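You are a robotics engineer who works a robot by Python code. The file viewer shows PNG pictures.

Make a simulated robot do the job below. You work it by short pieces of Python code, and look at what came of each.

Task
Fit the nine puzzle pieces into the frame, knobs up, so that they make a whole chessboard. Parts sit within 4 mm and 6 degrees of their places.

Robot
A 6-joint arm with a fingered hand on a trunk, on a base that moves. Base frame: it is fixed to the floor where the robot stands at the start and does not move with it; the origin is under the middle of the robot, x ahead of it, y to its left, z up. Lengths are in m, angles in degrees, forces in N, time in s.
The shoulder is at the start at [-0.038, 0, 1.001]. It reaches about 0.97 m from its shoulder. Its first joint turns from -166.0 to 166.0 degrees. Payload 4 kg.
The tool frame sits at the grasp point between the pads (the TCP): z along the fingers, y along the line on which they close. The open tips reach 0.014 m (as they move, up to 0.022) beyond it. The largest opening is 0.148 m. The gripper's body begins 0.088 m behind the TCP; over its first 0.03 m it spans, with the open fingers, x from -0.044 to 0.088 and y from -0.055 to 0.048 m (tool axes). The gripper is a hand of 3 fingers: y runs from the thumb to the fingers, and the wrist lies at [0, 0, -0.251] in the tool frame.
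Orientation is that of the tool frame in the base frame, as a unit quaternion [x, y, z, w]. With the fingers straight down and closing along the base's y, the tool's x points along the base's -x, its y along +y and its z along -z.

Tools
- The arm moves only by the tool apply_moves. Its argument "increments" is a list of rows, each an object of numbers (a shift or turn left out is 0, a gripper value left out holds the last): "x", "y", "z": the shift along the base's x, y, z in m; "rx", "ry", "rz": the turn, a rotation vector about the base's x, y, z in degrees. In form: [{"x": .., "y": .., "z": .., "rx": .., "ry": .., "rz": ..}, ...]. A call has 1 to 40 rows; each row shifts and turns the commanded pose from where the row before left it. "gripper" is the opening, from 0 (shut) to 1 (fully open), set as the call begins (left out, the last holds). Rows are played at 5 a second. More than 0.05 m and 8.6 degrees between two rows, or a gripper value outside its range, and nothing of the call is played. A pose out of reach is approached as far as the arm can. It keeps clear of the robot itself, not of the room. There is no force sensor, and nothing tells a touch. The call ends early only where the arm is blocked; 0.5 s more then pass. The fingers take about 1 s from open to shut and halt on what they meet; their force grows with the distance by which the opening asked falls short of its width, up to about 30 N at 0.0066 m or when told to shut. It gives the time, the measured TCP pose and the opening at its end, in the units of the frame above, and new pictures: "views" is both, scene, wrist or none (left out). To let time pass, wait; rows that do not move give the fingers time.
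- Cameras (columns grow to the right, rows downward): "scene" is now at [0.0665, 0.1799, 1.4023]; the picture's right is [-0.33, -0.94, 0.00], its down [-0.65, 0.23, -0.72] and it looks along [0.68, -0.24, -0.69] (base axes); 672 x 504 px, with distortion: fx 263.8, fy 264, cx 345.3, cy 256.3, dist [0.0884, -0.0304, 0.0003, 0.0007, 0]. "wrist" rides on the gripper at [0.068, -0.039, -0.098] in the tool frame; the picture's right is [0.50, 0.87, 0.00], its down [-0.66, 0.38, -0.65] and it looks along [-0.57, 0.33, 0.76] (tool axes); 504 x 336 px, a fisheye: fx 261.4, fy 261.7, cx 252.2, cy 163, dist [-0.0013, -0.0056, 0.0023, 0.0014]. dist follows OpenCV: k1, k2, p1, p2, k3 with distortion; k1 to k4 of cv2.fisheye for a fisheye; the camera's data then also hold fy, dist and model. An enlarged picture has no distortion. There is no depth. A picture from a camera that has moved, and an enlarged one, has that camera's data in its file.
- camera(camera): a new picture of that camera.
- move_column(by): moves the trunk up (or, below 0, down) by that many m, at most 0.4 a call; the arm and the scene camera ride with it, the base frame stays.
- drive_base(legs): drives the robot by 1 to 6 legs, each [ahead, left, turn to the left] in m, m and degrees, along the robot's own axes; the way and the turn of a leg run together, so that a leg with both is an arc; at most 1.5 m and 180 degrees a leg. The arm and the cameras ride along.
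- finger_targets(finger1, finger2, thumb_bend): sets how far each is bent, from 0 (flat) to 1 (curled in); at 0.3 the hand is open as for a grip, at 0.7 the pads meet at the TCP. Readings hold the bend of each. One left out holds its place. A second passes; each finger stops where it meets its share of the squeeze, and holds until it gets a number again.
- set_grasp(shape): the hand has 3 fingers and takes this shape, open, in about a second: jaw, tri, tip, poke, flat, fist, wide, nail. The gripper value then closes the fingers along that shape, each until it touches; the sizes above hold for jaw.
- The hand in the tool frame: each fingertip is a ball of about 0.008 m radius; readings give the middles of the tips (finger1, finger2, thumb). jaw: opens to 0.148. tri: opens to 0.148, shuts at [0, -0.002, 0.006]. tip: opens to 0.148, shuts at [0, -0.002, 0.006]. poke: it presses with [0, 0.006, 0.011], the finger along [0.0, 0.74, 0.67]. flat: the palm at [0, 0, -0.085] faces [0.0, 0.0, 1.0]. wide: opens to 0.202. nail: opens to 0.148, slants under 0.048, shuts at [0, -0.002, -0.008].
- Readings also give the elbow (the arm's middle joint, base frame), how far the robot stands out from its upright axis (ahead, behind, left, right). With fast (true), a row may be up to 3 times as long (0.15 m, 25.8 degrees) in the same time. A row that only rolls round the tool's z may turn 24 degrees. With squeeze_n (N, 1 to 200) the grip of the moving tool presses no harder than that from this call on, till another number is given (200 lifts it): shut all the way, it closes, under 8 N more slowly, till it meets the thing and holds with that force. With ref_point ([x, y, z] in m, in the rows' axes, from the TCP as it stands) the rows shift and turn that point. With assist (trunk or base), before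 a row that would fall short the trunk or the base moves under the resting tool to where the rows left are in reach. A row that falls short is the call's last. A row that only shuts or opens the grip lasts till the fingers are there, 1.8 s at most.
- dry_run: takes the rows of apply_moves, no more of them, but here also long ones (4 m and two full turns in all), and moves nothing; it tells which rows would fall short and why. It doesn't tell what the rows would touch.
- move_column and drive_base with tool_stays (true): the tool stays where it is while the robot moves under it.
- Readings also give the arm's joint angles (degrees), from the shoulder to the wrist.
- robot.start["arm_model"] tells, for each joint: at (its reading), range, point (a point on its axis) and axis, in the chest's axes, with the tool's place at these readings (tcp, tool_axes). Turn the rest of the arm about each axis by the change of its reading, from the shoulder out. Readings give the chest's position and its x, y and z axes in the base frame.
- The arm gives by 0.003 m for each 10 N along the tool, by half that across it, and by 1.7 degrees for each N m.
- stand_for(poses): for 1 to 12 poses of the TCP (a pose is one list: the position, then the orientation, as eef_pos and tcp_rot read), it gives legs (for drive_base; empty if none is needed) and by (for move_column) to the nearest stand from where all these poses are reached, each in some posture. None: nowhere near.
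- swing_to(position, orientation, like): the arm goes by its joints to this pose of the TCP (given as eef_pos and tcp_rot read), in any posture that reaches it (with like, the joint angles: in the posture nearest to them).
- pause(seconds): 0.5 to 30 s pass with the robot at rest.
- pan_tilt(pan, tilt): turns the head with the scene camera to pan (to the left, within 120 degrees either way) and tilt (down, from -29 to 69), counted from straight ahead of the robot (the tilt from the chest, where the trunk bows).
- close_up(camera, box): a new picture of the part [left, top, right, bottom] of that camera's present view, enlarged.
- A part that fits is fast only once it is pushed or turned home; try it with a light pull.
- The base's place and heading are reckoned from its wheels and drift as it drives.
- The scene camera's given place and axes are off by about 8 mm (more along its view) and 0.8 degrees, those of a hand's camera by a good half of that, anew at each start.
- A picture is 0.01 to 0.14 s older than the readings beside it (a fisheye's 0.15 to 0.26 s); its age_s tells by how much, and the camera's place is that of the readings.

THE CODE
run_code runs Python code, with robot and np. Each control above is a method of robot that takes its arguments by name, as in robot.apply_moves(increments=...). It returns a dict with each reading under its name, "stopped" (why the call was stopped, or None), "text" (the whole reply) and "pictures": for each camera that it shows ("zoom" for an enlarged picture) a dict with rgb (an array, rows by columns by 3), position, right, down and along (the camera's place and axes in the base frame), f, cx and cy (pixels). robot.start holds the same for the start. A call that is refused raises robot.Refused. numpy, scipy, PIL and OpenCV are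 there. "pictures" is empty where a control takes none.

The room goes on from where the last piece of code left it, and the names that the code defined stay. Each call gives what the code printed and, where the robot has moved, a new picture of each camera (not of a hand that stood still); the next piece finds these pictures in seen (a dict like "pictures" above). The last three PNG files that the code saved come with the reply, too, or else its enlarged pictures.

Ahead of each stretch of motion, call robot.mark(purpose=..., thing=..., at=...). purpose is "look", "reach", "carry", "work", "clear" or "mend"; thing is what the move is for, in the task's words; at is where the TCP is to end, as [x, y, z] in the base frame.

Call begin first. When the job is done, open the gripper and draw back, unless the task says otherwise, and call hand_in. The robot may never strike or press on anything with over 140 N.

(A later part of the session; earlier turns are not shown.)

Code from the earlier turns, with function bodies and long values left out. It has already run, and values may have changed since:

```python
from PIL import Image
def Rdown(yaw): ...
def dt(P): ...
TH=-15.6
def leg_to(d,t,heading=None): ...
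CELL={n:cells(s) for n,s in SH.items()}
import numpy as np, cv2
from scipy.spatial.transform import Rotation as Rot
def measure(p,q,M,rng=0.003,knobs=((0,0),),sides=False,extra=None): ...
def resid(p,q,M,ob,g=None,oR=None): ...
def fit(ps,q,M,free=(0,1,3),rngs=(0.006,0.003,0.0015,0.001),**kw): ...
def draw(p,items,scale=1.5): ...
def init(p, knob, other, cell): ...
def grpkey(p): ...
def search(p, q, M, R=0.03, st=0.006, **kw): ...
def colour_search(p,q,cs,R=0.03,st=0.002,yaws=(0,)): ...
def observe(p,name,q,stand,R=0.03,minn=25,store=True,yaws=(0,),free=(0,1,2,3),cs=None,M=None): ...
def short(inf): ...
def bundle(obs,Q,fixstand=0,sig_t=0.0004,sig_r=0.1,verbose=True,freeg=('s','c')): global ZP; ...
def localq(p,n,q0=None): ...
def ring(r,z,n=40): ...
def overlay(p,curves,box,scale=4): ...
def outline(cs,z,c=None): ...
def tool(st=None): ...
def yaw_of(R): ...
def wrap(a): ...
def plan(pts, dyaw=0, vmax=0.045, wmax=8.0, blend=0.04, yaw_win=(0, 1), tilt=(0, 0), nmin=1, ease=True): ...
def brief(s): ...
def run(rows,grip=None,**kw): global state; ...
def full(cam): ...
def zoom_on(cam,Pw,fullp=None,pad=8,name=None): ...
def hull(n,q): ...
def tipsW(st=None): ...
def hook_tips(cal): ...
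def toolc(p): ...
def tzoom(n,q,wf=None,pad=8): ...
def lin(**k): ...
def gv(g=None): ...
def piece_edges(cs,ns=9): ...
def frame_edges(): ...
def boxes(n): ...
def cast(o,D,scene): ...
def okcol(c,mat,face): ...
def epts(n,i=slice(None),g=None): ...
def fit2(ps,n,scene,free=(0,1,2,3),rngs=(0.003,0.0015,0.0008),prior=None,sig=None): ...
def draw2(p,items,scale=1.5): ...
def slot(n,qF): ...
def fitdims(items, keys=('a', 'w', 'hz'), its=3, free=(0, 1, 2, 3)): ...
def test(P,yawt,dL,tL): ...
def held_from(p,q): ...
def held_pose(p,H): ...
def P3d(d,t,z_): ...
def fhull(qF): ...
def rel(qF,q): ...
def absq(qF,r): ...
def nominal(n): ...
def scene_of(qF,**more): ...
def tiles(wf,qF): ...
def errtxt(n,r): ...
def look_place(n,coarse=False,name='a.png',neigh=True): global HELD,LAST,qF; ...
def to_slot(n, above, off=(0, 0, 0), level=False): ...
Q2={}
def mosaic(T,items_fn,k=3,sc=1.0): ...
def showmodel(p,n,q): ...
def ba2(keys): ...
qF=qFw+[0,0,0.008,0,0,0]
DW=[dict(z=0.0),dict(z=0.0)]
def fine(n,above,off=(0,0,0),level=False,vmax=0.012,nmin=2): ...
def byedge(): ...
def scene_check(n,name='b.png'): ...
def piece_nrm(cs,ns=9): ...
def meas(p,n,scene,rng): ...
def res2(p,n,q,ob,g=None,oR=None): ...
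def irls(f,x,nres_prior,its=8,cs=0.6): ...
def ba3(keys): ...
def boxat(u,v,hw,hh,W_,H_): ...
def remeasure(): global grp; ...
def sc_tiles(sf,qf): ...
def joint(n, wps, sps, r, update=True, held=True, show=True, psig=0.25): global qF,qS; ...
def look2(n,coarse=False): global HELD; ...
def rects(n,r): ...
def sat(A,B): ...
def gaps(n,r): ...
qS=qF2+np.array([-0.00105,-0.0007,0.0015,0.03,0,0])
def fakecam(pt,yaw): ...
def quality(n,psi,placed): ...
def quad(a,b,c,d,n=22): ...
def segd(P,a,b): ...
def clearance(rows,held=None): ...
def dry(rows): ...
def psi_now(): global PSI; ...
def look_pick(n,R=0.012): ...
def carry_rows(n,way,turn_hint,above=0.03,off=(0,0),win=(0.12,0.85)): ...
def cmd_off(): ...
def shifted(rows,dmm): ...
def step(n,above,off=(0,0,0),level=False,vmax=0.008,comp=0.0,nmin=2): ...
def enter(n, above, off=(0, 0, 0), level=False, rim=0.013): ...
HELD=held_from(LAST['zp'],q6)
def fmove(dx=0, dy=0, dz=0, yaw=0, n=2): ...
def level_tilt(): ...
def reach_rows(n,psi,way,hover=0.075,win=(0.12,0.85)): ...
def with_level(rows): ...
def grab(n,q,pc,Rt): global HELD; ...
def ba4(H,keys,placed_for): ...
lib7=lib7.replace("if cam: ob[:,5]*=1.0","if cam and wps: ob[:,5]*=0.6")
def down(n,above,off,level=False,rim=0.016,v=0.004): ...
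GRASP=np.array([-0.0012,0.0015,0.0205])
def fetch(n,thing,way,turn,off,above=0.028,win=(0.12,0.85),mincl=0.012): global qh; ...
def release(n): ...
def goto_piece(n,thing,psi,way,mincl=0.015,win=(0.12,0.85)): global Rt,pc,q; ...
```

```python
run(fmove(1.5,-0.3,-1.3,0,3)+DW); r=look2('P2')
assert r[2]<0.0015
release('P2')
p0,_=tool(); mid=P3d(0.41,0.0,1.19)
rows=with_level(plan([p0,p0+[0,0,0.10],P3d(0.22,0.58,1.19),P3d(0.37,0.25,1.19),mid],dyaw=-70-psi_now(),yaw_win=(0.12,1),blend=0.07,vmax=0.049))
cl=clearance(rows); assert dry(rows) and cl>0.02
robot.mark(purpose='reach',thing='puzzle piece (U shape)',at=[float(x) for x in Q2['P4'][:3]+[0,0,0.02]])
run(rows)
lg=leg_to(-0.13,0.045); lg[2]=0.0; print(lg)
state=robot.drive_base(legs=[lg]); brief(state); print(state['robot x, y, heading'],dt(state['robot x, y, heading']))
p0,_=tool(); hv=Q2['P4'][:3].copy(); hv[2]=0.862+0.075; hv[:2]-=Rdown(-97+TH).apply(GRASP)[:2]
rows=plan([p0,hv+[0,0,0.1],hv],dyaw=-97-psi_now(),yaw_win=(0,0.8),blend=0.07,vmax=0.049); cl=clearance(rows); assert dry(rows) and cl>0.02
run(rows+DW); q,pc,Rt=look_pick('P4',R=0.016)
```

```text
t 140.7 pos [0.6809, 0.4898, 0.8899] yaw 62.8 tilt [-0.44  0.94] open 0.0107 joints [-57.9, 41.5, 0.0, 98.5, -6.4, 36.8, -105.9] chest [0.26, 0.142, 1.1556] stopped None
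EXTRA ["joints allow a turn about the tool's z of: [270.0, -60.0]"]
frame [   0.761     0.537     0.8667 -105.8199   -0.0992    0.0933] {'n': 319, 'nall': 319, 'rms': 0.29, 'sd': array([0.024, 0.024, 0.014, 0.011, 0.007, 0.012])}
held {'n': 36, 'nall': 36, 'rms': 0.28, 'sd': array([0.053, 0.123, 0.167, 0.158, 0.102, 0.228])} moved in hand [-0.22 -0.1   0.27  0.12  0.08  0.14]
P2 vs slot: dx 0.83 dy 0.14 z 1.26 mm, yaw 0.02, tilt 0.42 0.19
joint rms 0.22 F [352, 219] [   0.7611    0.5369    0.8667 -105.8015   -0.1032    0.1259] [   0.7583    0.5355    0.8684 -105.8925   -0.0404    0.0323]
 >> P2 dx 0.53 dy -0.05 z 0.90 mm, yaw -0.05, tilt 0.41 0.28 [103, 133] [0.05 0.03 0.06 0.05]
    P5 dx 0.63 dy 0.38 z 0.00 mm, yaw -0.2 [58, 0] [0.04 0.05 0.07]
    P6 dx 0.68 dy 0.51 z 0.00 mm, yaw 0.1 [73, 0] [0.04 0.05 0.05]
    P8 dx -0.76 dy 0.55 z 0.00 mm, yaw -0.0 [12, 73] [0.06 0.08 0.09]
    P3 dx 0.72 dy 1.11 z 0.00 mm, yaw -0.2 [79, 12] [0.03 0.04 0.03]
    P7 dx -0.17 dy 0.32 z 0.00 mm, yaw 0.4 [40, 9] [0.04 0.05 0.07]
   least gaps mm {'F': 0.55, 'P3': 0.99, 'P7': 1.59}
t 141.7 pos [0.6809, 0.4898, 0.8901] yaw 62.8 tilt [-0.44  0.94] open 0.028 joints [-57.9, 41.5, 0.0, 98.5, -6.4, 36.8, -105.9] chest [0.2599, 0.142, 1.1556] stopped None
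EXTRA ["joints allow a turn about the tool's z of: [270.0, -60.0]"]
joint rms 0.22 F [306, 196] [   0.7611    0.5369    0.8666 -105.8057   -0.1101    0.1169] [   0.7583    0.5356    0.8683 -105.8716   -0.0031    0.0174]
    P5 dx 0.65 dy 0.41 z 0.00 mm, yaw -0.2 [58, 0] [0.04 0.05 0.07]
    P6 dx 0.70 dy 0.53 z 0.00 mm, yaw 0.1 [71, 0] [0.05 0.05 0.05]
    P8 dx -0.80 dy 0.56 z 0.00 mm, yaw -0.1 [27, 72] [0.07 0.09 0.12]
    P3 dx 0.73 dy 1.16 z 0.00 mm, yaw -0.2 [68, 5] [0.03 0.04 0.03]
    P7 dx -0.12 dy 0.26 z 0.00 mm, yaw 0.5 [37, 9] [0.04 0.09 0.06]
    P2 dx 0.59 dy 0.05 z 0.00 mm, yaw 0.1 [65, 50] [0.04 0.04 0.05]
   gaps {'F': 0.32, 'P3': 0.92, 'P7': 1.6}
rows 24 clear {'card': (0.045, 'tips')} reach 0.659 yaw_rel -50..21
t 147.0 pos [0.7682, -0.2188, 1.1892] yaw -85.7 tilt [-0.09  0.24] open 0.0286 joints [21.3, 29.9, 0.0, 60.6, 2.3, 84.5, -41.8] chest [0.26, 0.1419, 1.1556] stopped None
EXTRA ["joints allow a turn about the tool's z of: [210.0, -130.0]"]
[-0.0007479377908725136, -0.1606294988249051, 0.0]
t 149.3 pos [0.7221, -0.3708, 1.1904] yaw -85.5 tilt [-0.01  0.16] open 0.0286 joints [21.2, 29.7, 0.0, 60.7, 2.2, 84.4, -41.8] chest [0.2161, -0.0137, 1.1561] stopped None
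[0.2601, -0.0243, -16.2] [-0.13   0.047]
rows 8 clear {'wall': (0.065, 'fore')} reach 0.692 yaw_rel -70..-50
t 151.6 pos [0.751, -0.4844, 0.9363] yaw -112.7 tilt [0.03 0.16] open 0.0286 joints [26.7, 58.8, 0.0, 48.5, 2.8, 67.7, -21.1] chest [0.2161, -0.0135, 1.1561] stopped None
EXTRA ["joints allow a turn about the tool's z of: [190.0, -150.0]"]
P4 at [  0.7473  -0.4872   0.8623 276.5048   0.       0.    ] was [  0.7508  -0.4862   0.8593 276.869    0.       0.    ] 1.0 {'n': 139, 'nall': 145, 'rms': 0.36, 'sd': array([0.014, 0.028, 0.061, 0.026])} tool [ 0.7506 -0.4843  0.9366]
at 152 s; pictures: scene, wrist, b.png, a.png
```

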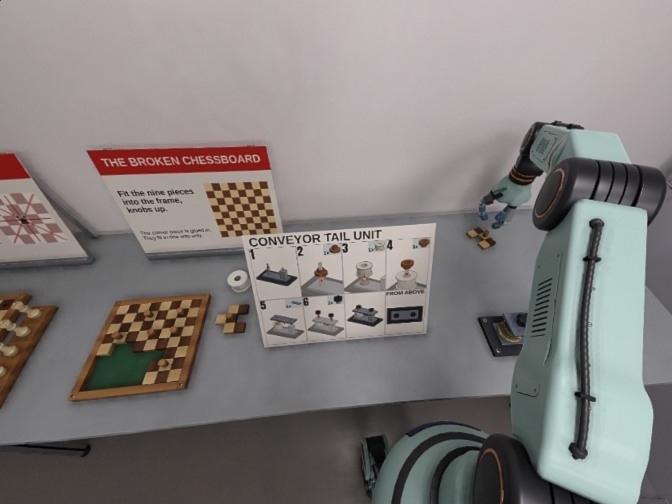

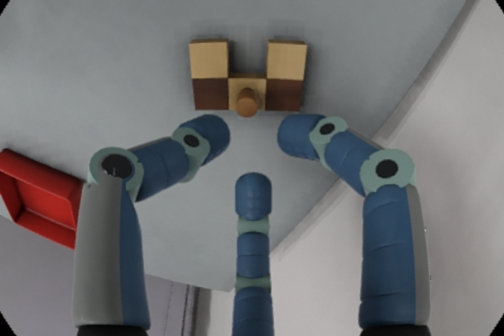

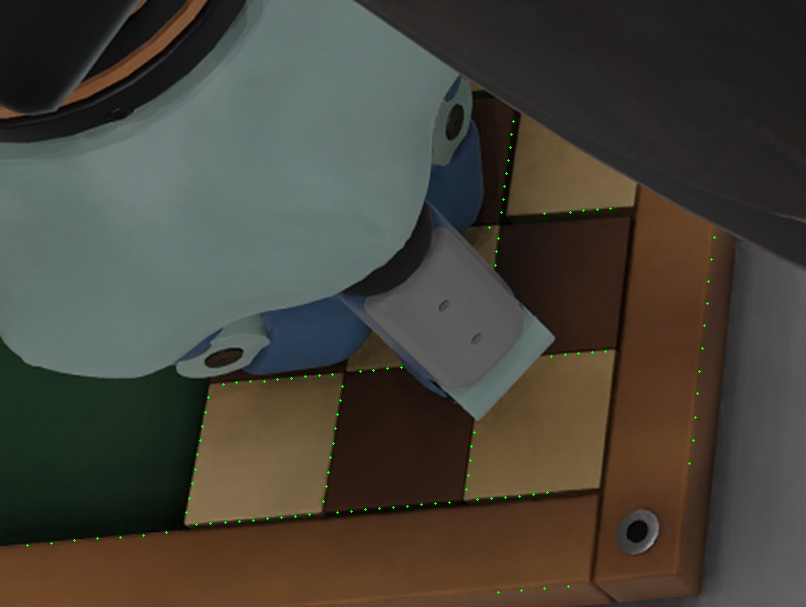

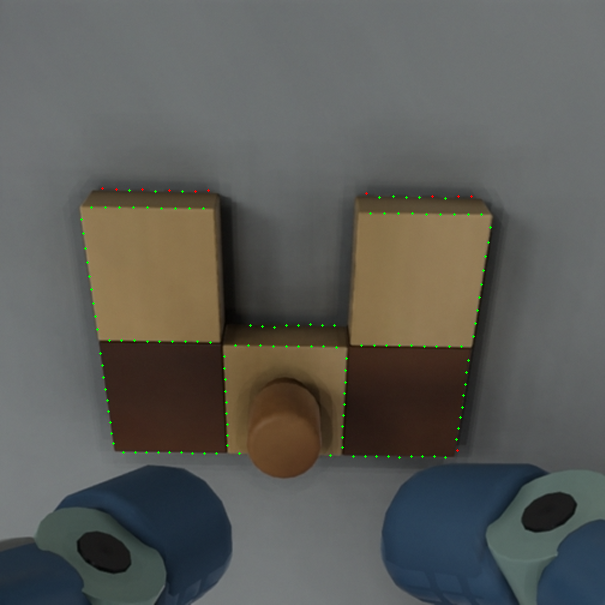

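```python
qh=grab('P4',q,pc,Rt)
p0,_=tool()
rows=plan([p0,p0+[0,0,0.10],P3d(0.40,-0.14,1.205)],dyaw=50,yaw_win=(0.2,1),blend=0.05,vmax=0.049); cl=clearance(rows,'P4'); assert dry(rows) and cl>0.02
robot.mark(purpose='carry',thing='puzzle piece (U shape)',at=[float(x) for x in slot('P4',qF)[:3]+[0,0,0.02]])
run(rows)
lg=leg_to(-0.132,0.22); lg[2]=0.0; print(lg)
state=robot.drive_base(legs=[lg]); brief(state); print(state['robot x, y, heading'],dt(state['robot x, y, heading']))
sf=full('scene'); zs=zoom_on('scene',fhull(qS),sf,pad=10); qold=qS.copy()
qq=np.r_[qS[:4],0,0]
for rg in (0.008,0.005,0.003,0.002): qq,inf=fit2(zs,'F',scene_of(qq),free=(0,1,3),rngs=(rg,))
print(qq,qold,short(inf)); Image.fromarray(draw2(zs,[('F',qq,inf['obs'][0])])).save('a.png')
qS=qq; sps=sc_tiles(sf,qS); _=joint(None,[],sps,None,update=False)
```

```text
down by [-0.0043 -0.0012 -0.0538]
t 153.0 pos [0.7458, -0.4864, 0.8816] yaw -112.7 tilt [0.03 0.16] open 0.0286 joints [26.8, 62.6, 0.0, 50.1, 3.0, 62.3, -21.5] chest [0.2161, -0.0134, 1.1561] stopped None
EXTRA ["joints allow a turn about the tool's z of: [190.0, -150.0]"]
before closing [-0.0008  0.0018  0.0195] 105 0.54
t 154.3 pos [0.7458, -0.4864, 0.8813] yaw -112.7 tilt [0.03 0.16] open 0.0128 joints [26.8, 62.6, 0.0, 50.1, 3.0, 62.2, -21.5] chest [0.2162, -0.0135, 1.156] stopped None
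EXTRA ["joints allow a turn about the tool's z of: [190.0, -150.0]"]
[[0.0111, 0.0073, 0.0046], [-0.0109, 0.0058, 0.0047], [-0.0003, -0.0116, 0.005]]
held [  0.7462  -0.4869   0.8615 276.8388   0.1047  -0.5641] {'n': 104, 'nall': 114, 'rms': 0.47, 'sd': array([0.026, 0.034, 0.084, 0.07 , 0.166, 0.158])} in tool [-0.0008  0.0014  0.0197]
rows 10 clear {'wall': (0.068, 'fore')} reach 0.684 yaw_rel -70..-28
t 156.8 pos [0.7209, -0.3455, 1.2072] yaw -62.7 tilt [-0.02  0.41] open 0.0128 joints [19.4, 26.6, 0.0, 62.9, 2.2, 85.4, -62.9] chest [0.2161, -0.0134, 1.156] stopped None
EXTRA ["joints allow a turn about the tool's z of: [230.0, -110.0]"]
[-0.0025983089247219775, 0.17366789905581848, 0.0]
t 159.1 pos [0.7664, -0.1837, 1.2078] yaw -62.8 tilt [-0.14  0.22] open 0.0128 joints [19.4, 26.6, 0.0, 63.0, 2.0, 85.3, -62.7] chest [0.2595, 0.1495, 1.1551] stopped None
[0.3019, 0.1383, -16.0] [-0.134  0.214]
[   0.7608    0.5328    0.8683 -105.9909    0.        0.    ] [   0.7583    0.5356    0.8683 -105.8716   -0.0031    0.0174] {'n': 302, 'nall': 302, 'rms': 0.22, 'sd': array([0.022, 0.023, 0.015])}
joint rms 0.25 F [0, 383] [   0.7611    0.5369    0.8666 -105.8057    0.        0.    ] [   0.7608    0.5329    0.8684 -105.9663   -0.0342    0.0518]
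    P5 dx 0.58 dy 0.35 z 0.00 mm, yaw -0.3 [0, 55] [0.04 0.05 0.07]
    P6 dx 0.71 dy 0.38 z 0.00 mm, yaw 0.1 [0, 75] [0.03 0.03 0.04]
    P8 dx -0.65 dy 0.72 z 0.00 mm, yaw -0.1 [0, 228] [0.03 0.02 0.03]
    P3 dx 0.63 dy 1.10 z 0.00 mm, yaw -0.1 [0, 117] [0.04 0.03 0.05]
    P7 dx -0.14 dy 0.29 z 0.00 mm, yaw 0.5 [0, 346] [0.03 0.02 0.03]
    P2 dx 0.40 dy 0.01 z 0.00 mm, yaw 0.2 [0, 121] [0.04 0.03 0.03]
at 159 s; pictures: scene, wrist, c.png, a.png
```

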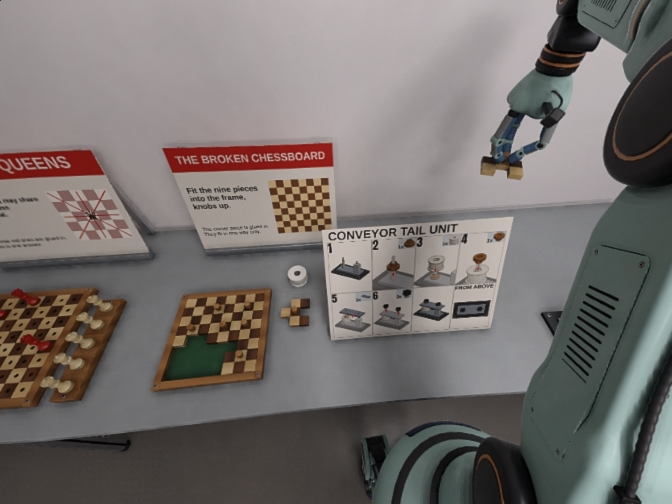

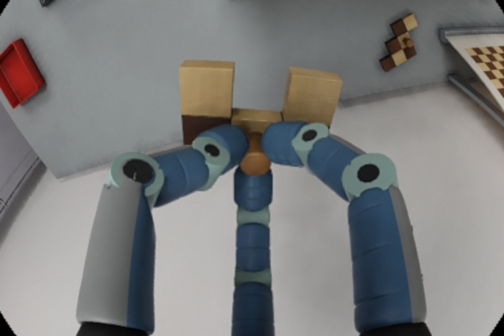

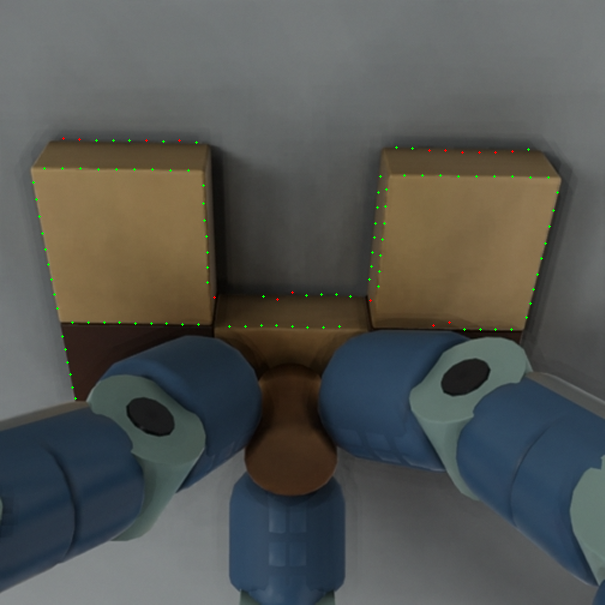

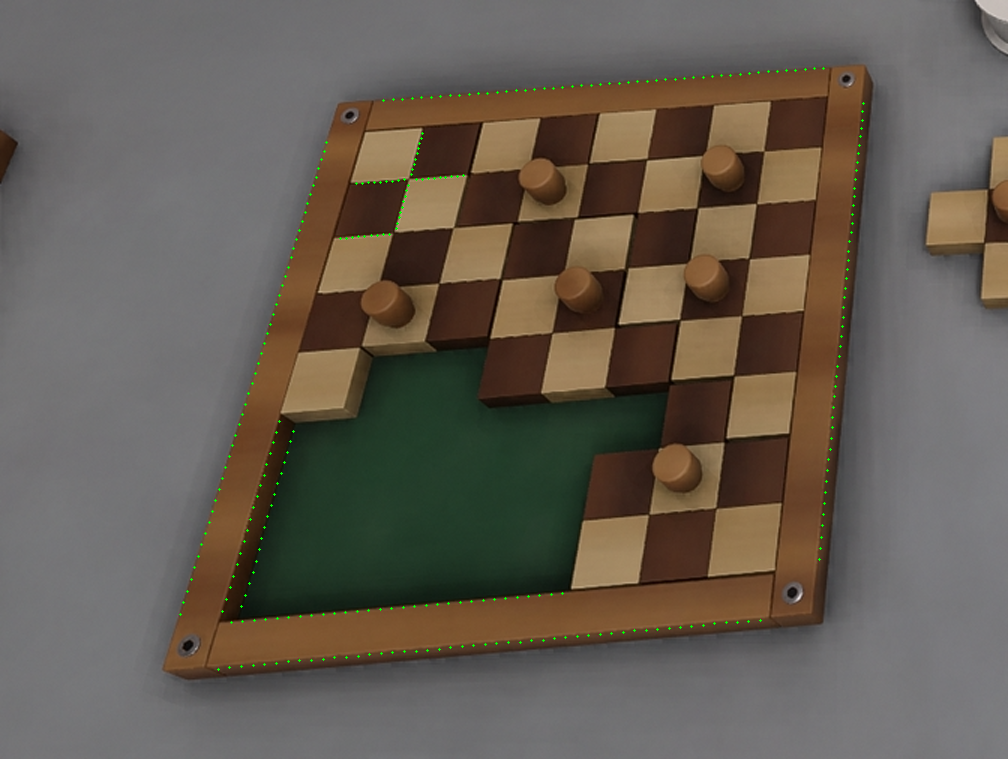

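```python
dq=qS-qold; qF=np.r_[qF[:2]+dq[:2],0.8675,qF[3]+dq[3],0,0]
for n in ('P1','P9'): Q2[n][:2]+=dq[:2]
wf=full('wrist'); zz=tzoom('P9',Q2['P9'],wf,pad=14); q9,_=colour_search(zz,Q2['P9'],CELL['P9'],0.012,st=0.001); q9,inf=fit2(zz,'P9',{'P9':q9},free=(0,1,3),rngs=(0.004,0.002,0.0015)); print(q9,Q2['P9'],short(inf)); Q2['P9']=q9
qh=held_pose(wf,HELD); zp=tzoom('P4',qh,wf); qh,inf=fit2(zp,'P4',{'P4':qh},free=range(6),rngs=(0.003,0.002,0.001),sig=(1,1,1,3,1,1)); print(qh,short(inf)); HELD=held_from(zp,qh)
pc,Rt=toolc(wf); r=nominal('P4'); r[:2]+=(0.002,0.0003); r[2]=0.028; sl=absq(qF,r)
dy=107+wrap(sl[3]-qh[3]-107); tg=sl[:3]-Rot.from_euler('z',dy,degrees=True).apply(qh[:3]-pc); print(dy,psi_now()+dy)
rows=plan([pc,P3d(0.37,0.25,1.205),P3d(0.22,0.63,1.205),tg+[0,0,0.11],tg],dyaw=dy,yaw_win=(0,0.85),blend=0.07,vmax=0.049)
cl=clearance(rows,'P4'); assert dry(rows) and cl>0.02
robot.mark(purpose='carry',thing='puzzle piece (U shape)',at=[float(x) for x in tg-[0,0,0.028]])
run(rows+DW); print(cmd_off()); r=look2('P4',coarse=True)
```

```text
[  0.9191   0.0543   0.8602 -84.3694   0.       0.    ] [  0.9187   0.0588   0.8602 -83.9957   0.       0.    ] {'n': 202, 'nall': 220, 'rms': 0.43, 'sd': array([0.028, 0.023, 0.04 ])}
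[  0.7678  -0.1839   1.1889 -37.552   -0.3535  -0.8177] {'n': 97, 'nall': 98, 'rms': 0.26, 'sd': array([0.018, 0.021, 0.048, 0.043, 0.104, 0.108])}
111.6269166055099 64.45471502649524
rows 23 clear {'card': (0.048, 'piece')} reach 0.666 yaw_rel -28..2
t 164.1 pos [0.7283, 0.6345, 0.9148] yaw 48.9 tilt [-0.15  0.06] open 0.0128 joints [-64.7, 57.1, 0.0, 61.1, -5.8, 59.6, -87.5] chest [0.2612, 0.152, 1.1559] stopped None
EXTRA ["joints allow a turn about the tool's z of: [260.0, -80.0]"]
[-1.5  2.1 -0.9]
frame [   0.7652    0.5355    0.8674 -106.0223    0.0893   -0.1879] {'n': 215, 'nall': 215, 'rms': 0.25, 'sd': array([0.029, 0.028, 0.035, 0.016, 0.021, 0.02 ])}
held {'n': 89, 'nall': 89, 'rms': 0.39, 'sd': array([0.027, 0.029, 0.062, 0.06 , 0.123, 0.139])} moved in hand [ 0.18  0.35  0.58 -1.35 -0.52 -0.13]
P4 vs slot: dx 1.81 dy -0.21 z 30.47 mm, yaw -1.15, tilt 0.26 1.13
joint rms 0.29 F [239, 4] [   0.7652    0.5355    0.8674 -106.0298    0.0677   -0.1871] [   0.7589    0.5333    0.8682 -106.2448    0.0006   -0.0003]
 >> P4 dx 1.82 dy -0.19 z 30.39 mm, yaw -1.17, tilt 0.24 0.93 [204, 0] [0.06 0.04 0.05 0.04]
    P5 dx 0.65 dy 0.41 z 0.00 mm, yaw -0.2 [1, 0] [0.12 0.17 0.16]
    P6 dx 0.68 dy 0.54 z 0.00 mm, yaw 0.3 [49, 0] [0.03 0.05 0.06]
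    P8 dx -0.61 dy 0.78 z 0.00 mm, yaw -0.0 [104, 0] [0.03 0.03 0.04]
    P3 dx 0.73 dy 1.16 z 0.00 mm, yaw -0.2 [0, 0] [0.17 0.17 0.17]
    P7 dx -0.07 dy 0.46 z 0.00 mm, yaw 0.5 [54, 0] [0.03 0.05 0.03]
    P2 dx 0.59 dy 0.05 z 0.00 mm, yaw 0.1 [0, 0] [0.17 0.17 0.17]
   least gaps mm {'F': 0.11, 'P8': 1.71}
at 164 s; pictures: scene, wrist, a.png, b.png
```

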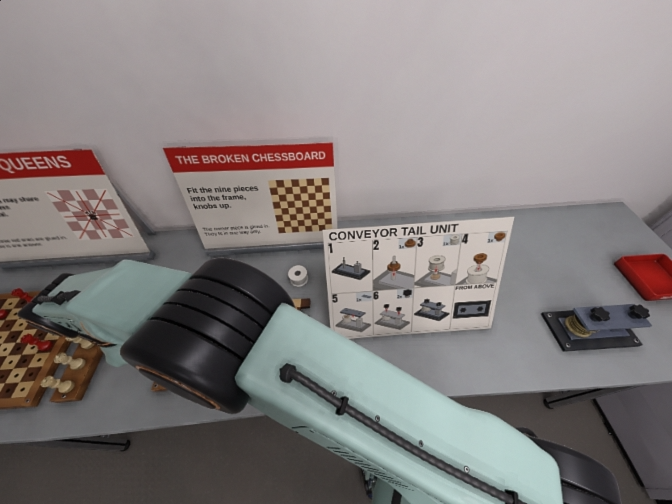

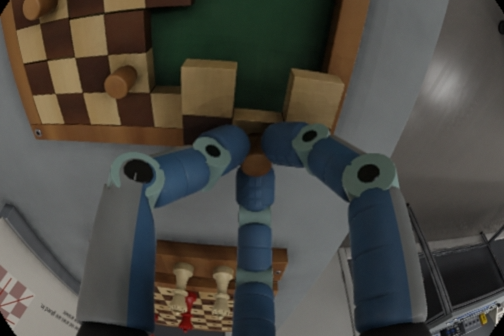

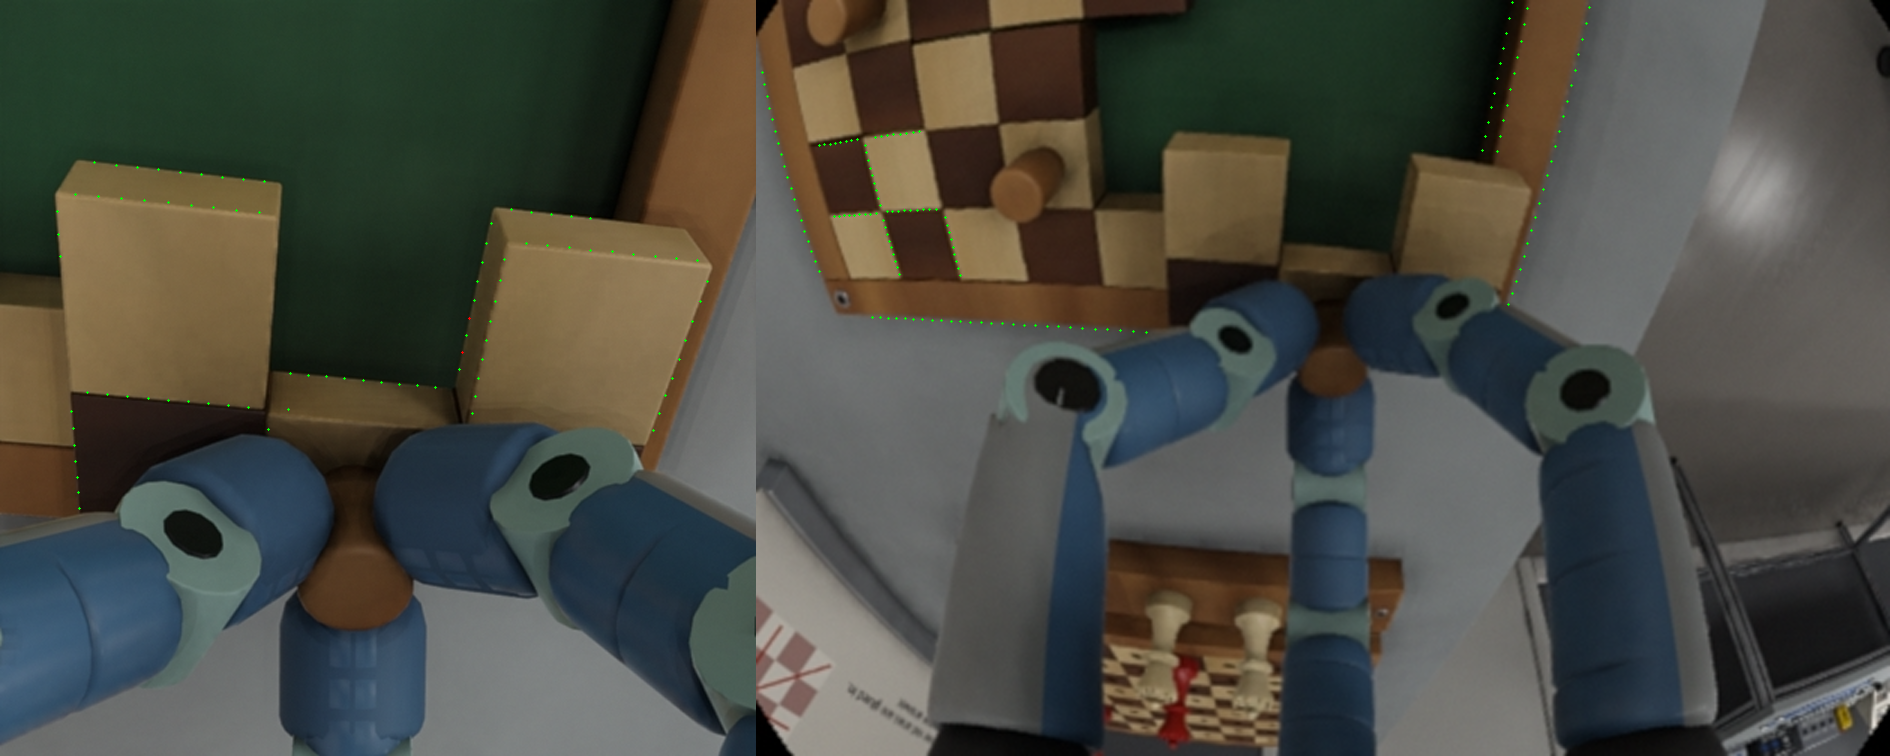

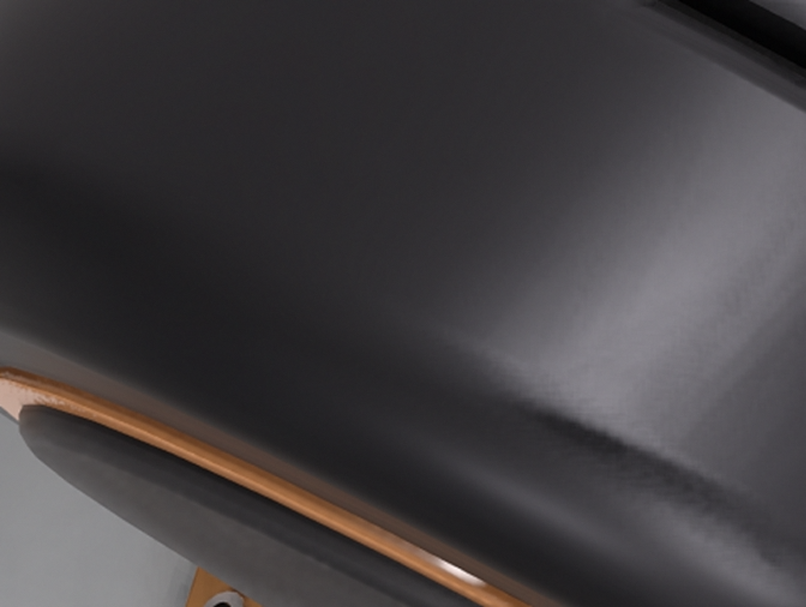

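```python
qS=np.array([0.7608,0.5329,0.8684,-105.97,0,0])
lib7=lib7.replace("        def un(x):","        if wps and sum(len(l[2]) for l in L if l[3]==1 and l[1]=='F')<80: L=[l for l in L if l[3]==0]\n        def un(x):"); open('lib7.py','w').write(lib7); exec(lib7)
r=step('P4',0.015,off=(0.0018,0.0002,0.0),level=True,vmax=0.005)
```

```text
shift mm [  0.63   0.21 -15.37] turn 1.17 [-0.82  0.48]
t 165.8 pos [0.7271, 0.6363, 0.8996] yaw 49.8 tilt [-0.49 -0.86] open 0.0128 joints [-64.7, 59.4, 0.0, 59.3, -6.1, 59.9, -88.2] chest [0.2613, 0.152, 1.1559] stopped None
EXTRA ["joints allow a turn about the tool's z of: [260.0, -80.0]"]
frame [   0.7657    0.5337    0.8675 -105.9654   -0.0883   -0.1398] {'n': 197, 'nall': 201, 'rms': 0.27, 'sd': array([0.029, 0.024, 0.035, 0.013, 0.021, 0.018])}
held {'n': 96, 'nall': 96, 'rms': 0.38, 'sd': array([0.023, 0.026, 0.061, 0.056, 0.118, 0.132])} moved in hand [ 0.04 -0.06 -0.   -0.25 -0.12 -0.03]
P4 vs slot: dx 0.71 dy -0.48 z 13.49 mm, yaw -0.45, tilt 0.30 0.13
joint rms 0.3 F [223, 0] [   0.7657    0.5337    0.8675 -105.9728   -0.1251   -0.1374] [   0.7608    0.5329    0.8684 -105.97      0.        0.    ]
 >> P4 dx 0.73 dy -0.46 z 13.46 mm, yaw -0.45, tilt 0.21 0.03 [218, 0] [0.04 0.03 0.05 0.04]
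    P5 dx 0.65 dy 0.41 z 0.00 mm, yaw -0.2 [0, 0] [0.17 0.17 0.17]
    P6 dx 0.66 dy 0.60 z 0.00 mm, yaw 0.3 [42, 0] [0.03 0.05 0.05]
    P8 dx -0.62 dy 0.82 z 0.00 mm, yaw -0.0 [116, 0] [0.03 0.03 0.03]
    P3 dx 0.73 dy 1.16 z 0.00 mm, yaw -0.2 [0, 0] [0.17 0.17 0.17]
    P7 dx -0.09 dy 0.51 z 0.00 mm, yaw 0.5 [55, 0] [0.02 0.05 0.03]
    P2 dx 0.59 dy 0.05 z 0.00 mm, yaw 0.1 [0, 0] [0.17 0.17 0.17]
   least gaps mm {'F': 0.32, 'P8': 2.14}
   cmd-meas before [-1.5  2.1 -0.9] after [ 0.4  0.8 -0.7] target [1.8 0.2 0. ] 15.0
at 166 s; pictures: scene, wrist, a.png, b.png
```

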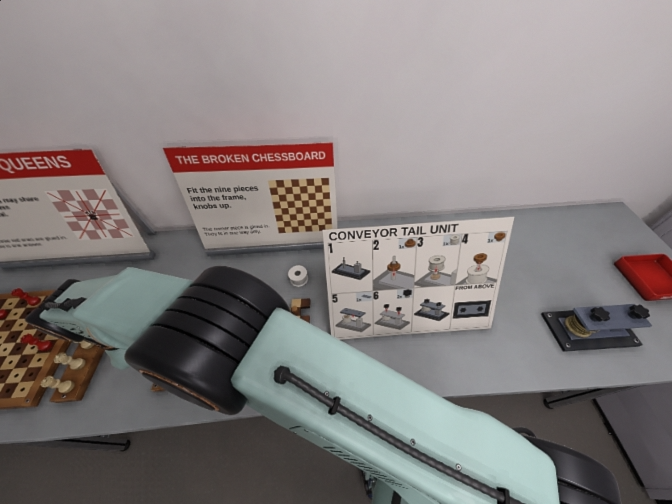

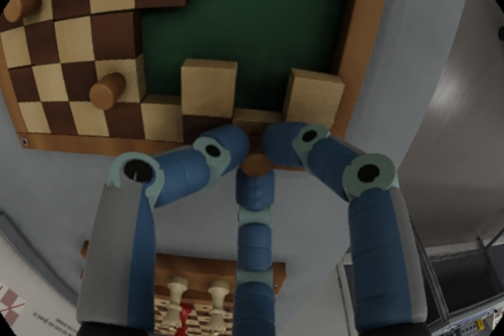

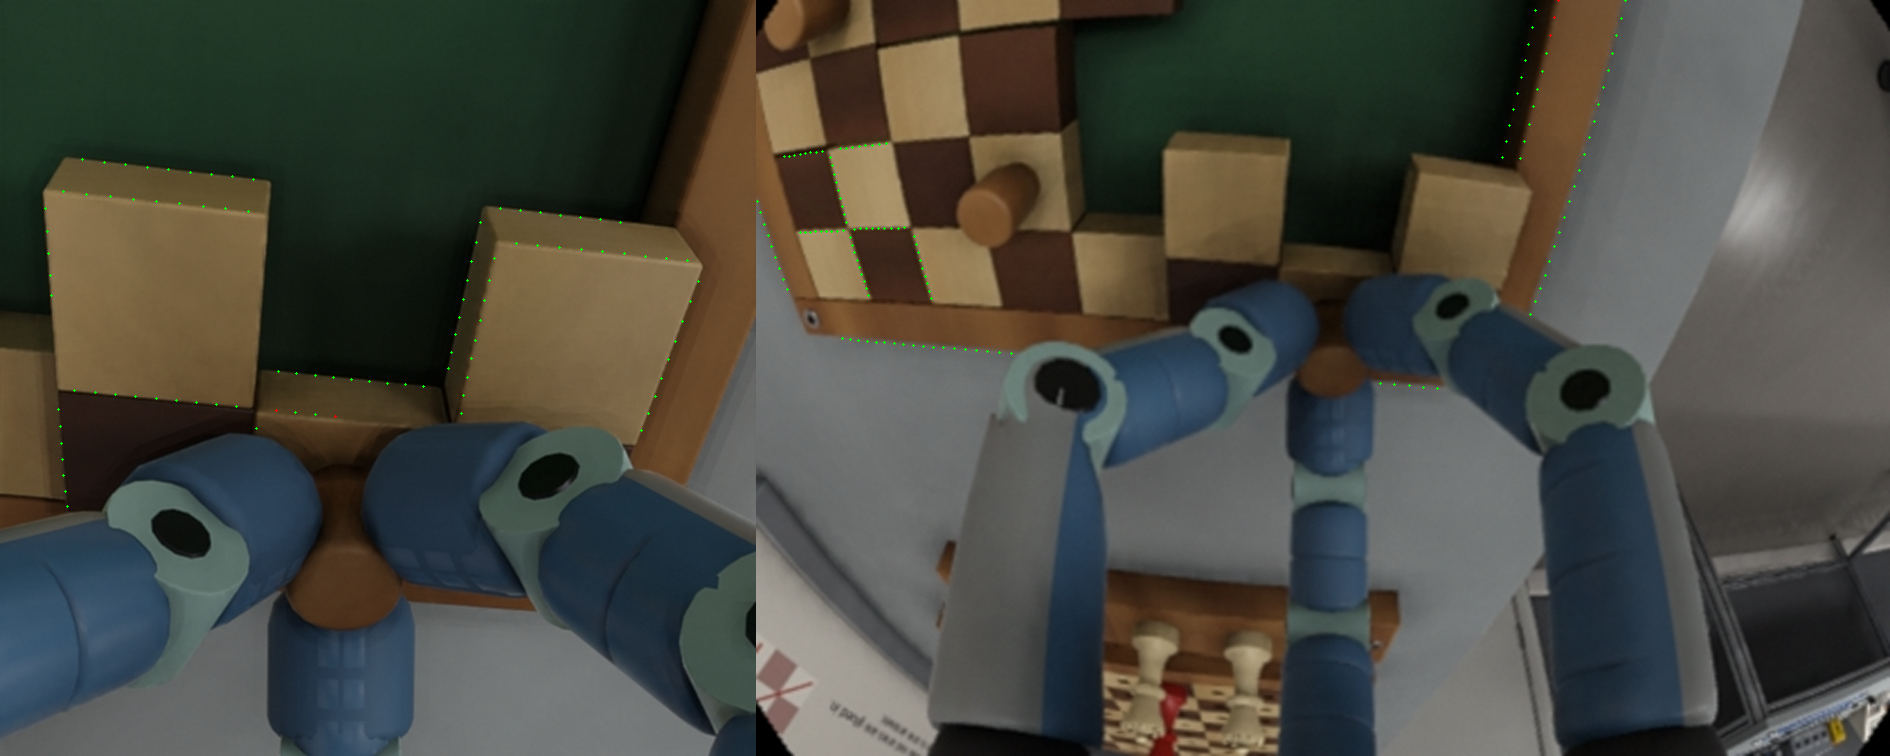

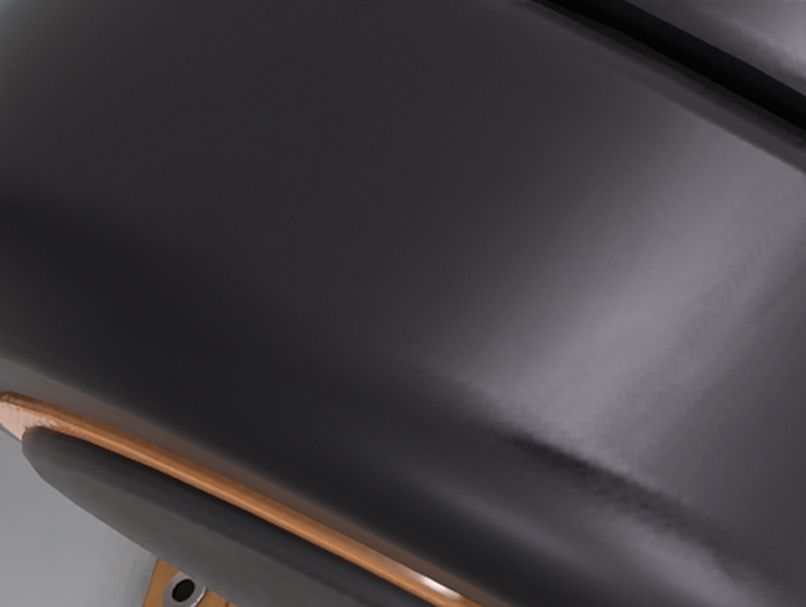

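```python
run(fmove(0.3,0.7,-0.5,0.45,1)+[dict(z=-0.003)]*4+DW); r=look2('P4')
```

```text
t 167.3 pos [0.7293, 0.6353, 0.8906] yaw 50.4 tilt [-0.54 -1.01] open 0.014 joints [-64.5, 60.7, 0.0, 58.2, -6.2, 60.0, -89.0] chest [0.2611, 0.149, 1.157] stopped None
EXTRA ["joints allow a turn about the tool's z of: [260.0, -80.0]"]
frame [   0.7645    0.5354    0.868  -106.1255   -0.0416   -0.0749] {'n': 200, 'nall': 202, 'rms': 0.32, 'sd': array([0.032, 0.025, 0.035, 0.014, 0.022, 0.019])}
held {'n': 95, 'nall': 95, 'rms': 0.43, 'sd': array([0.027, 0.031, 0.071, 0.075, 0.128, 0.156])} moved in hand [-0.56  0.42  1.09 -3.95  7.23  2.89]
P4 vs slot: dx 1.66 dy 1.21 z 6.02 mm, yaw -3.82, tilt -7.10 -3.15
joint rms 0.35 F [220, 0] [   0.7645    0.5354    0.8681 -106.1357   -0.0702   -0.0762] [   0.7608    0.5329    0.8684 -105.97      0.        0.    ]
 >> P4 dx 1.67 dy 1.25 z 5.96 mm, yaw -3.82, tilt -7.24 -3.30 [217, 0] [0.04 0.03 0.05 0.04]
    P5 dx 0.65 dy 0.41 z 0.00 mm, yaw -0.2 [0, 0] [0.17 0.17 0.17]
    P6 dx 0.62 dy 0.58 z 0.00 mm, yaw 0.3 [34, 0] [0.03 0.05 0.07]
    P8 dx -0.60 dy 0.82 z 0.00 mm, yaw -0.0 [122, 0] [0.03 0.03 0.03]
    P3 dx 0.73 dy 1.16 z 0.00 mm, yaw -0.2 [0, 0] [0.17 0.17 0.17]
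    P7 dx -0.08 dy 0.54 z 0.00 mm, yaw 0.5 [54, 0] [0.02 0.05 0.03]
    P2 dx 0.59 dy 0.05 z 0.00 mm, yaw 0.1 [0, 0] [0.17 0.17 0.17]
   least gaps mm {'F': -1.73, 'P8': 1.37}
at 167 s; pictures: scene, wrist, a.png, b.png
```

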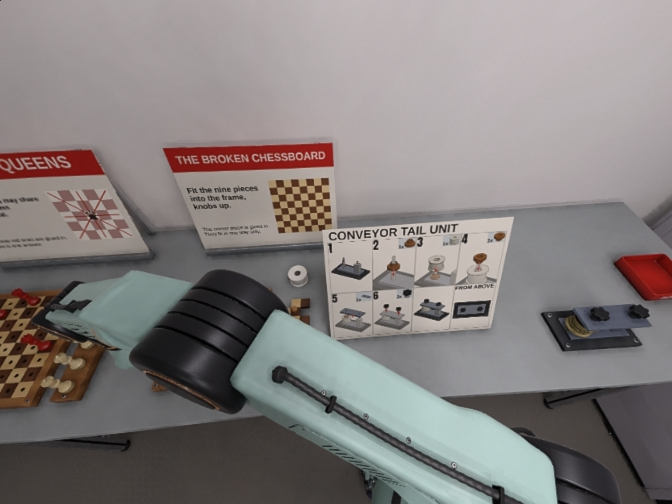

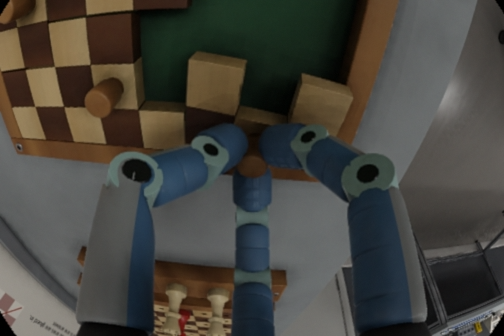

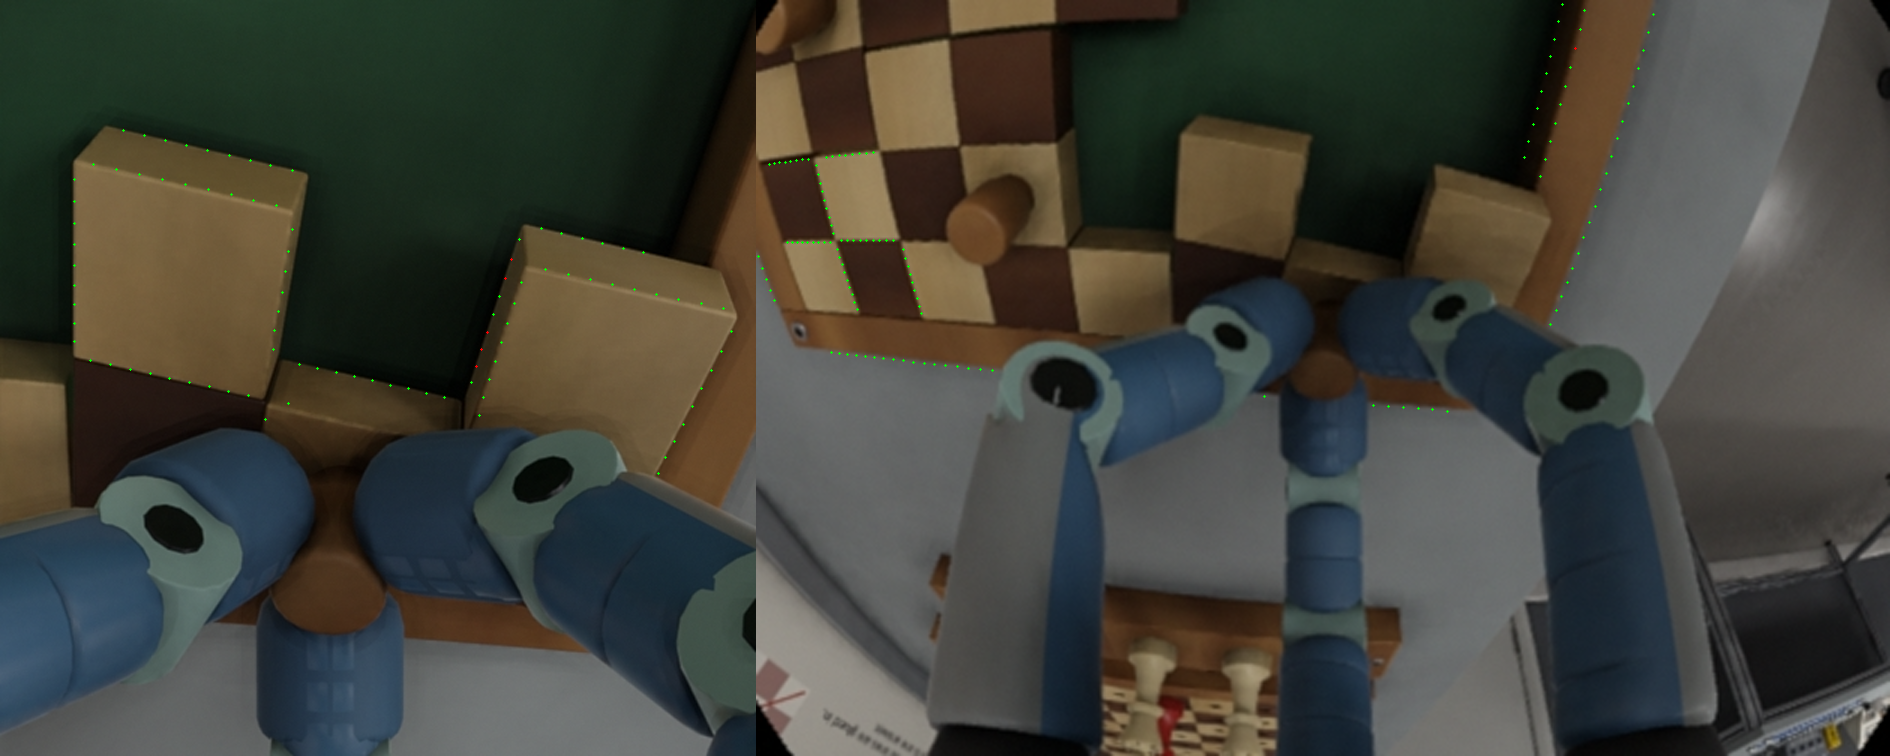

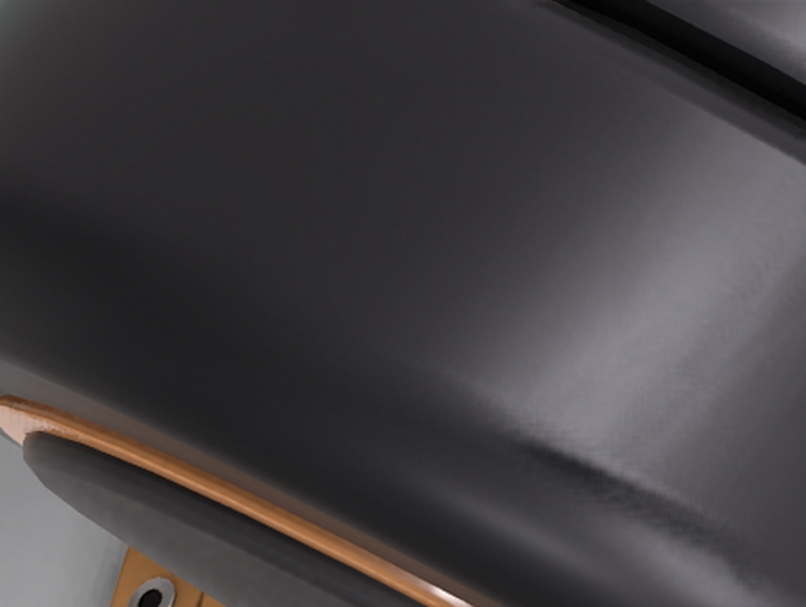

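```python
print(cmd_off())
robot.mark(purpose='mend',thing='puzzle piece (U shape)',at=[float(x) for x in tool()[0]+[0,0,0.008]])
run([dict(z=0.004)]*3+DW); r=look2('P4'); print(cmd_off())
```

```text
[-1.2  1.1 -4.1]
t 168.4 pos [0.7274, 0.6382, 0.898] yaw 50.4 tilt [-0.54 -1.01] open 0.0137 joints [-64.7, 59.9, 0.0, 58.5, -6.2, 60.5, -88.8] chest [0.2618, 0.1517, 1.1548] stopped None
EXTRA ["joints allow a turn about the tool's z of: [260.0, -80.0]"]
frame [   0.7637    0.5353    0.8681 -106.0569    0.0149    0.0519] {'n': 201, 'nall': 204, 'rms': 0.29, 'sd': array([0.029, 0.024, 0.035, 0.013, 0.021, 0.018])}
held {'n': 98, 'nall': 98, 'rms': 0.4, 'sd': array([0.025, 0.027, 0.065, 0.059, 0.129, 0.146])} moved in hand [ 0.73 -0.43 -0.57  1.45 -4.65 -4.34]
P4 vs slot: dx 0.37 dy 0.62 z 12.74 mm, yaw -2.49, tilt -2.21 0.60
joint rms 0.33 F [230, 0] [   0.7637    0.5353    0.8682 -106.0644   -0.0132    0.0536] [   0.7608    0.5329    0.8684 -105.97      0.        0.    ]
 >> P4 dx 0.39 dy 0.66 z 12.68 mm, yaw -2.51, tilt -2.23 0.43 [220, 0] [0.04 0.03 0.05 0.04]
    P5 dx 0.65 dy 0.41 z 0.00 mm, yaw -0.2 [0, 0] [0.17 0.17 0.17]
    P6 dx 0.62 dy 0.62 z 0.00 mm, yaw 0.3 [37, 0] [0.03 0.05 0.06]
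    P8 dx -0.60 dy 0.86 z 0.00 mm, yaw 0.0 [115, 0] [0.03 0.03 0.03]
    P3 dx 0.73 dy 1.16 z 0.00 mm, yaw -0.2 [0, 0] [0.17 0.17 0.17]
    P7 dx -0.08 dy 0.59 z 0.00 mm, yaw 0.5 [53, 0] [0.02 0.05 0.03]
    P2 dx 0.59 dy 0.05 z 0.00 mm, yaw 0.1 [0, 0] [0.17 0.17 0.17]
   least gaps mm {'F': -0.43, 'P8': 1.15}
[ 0.3 -2.1  0.4]
at 168 s; pictures: scene, wrist, a.png, b.png
```

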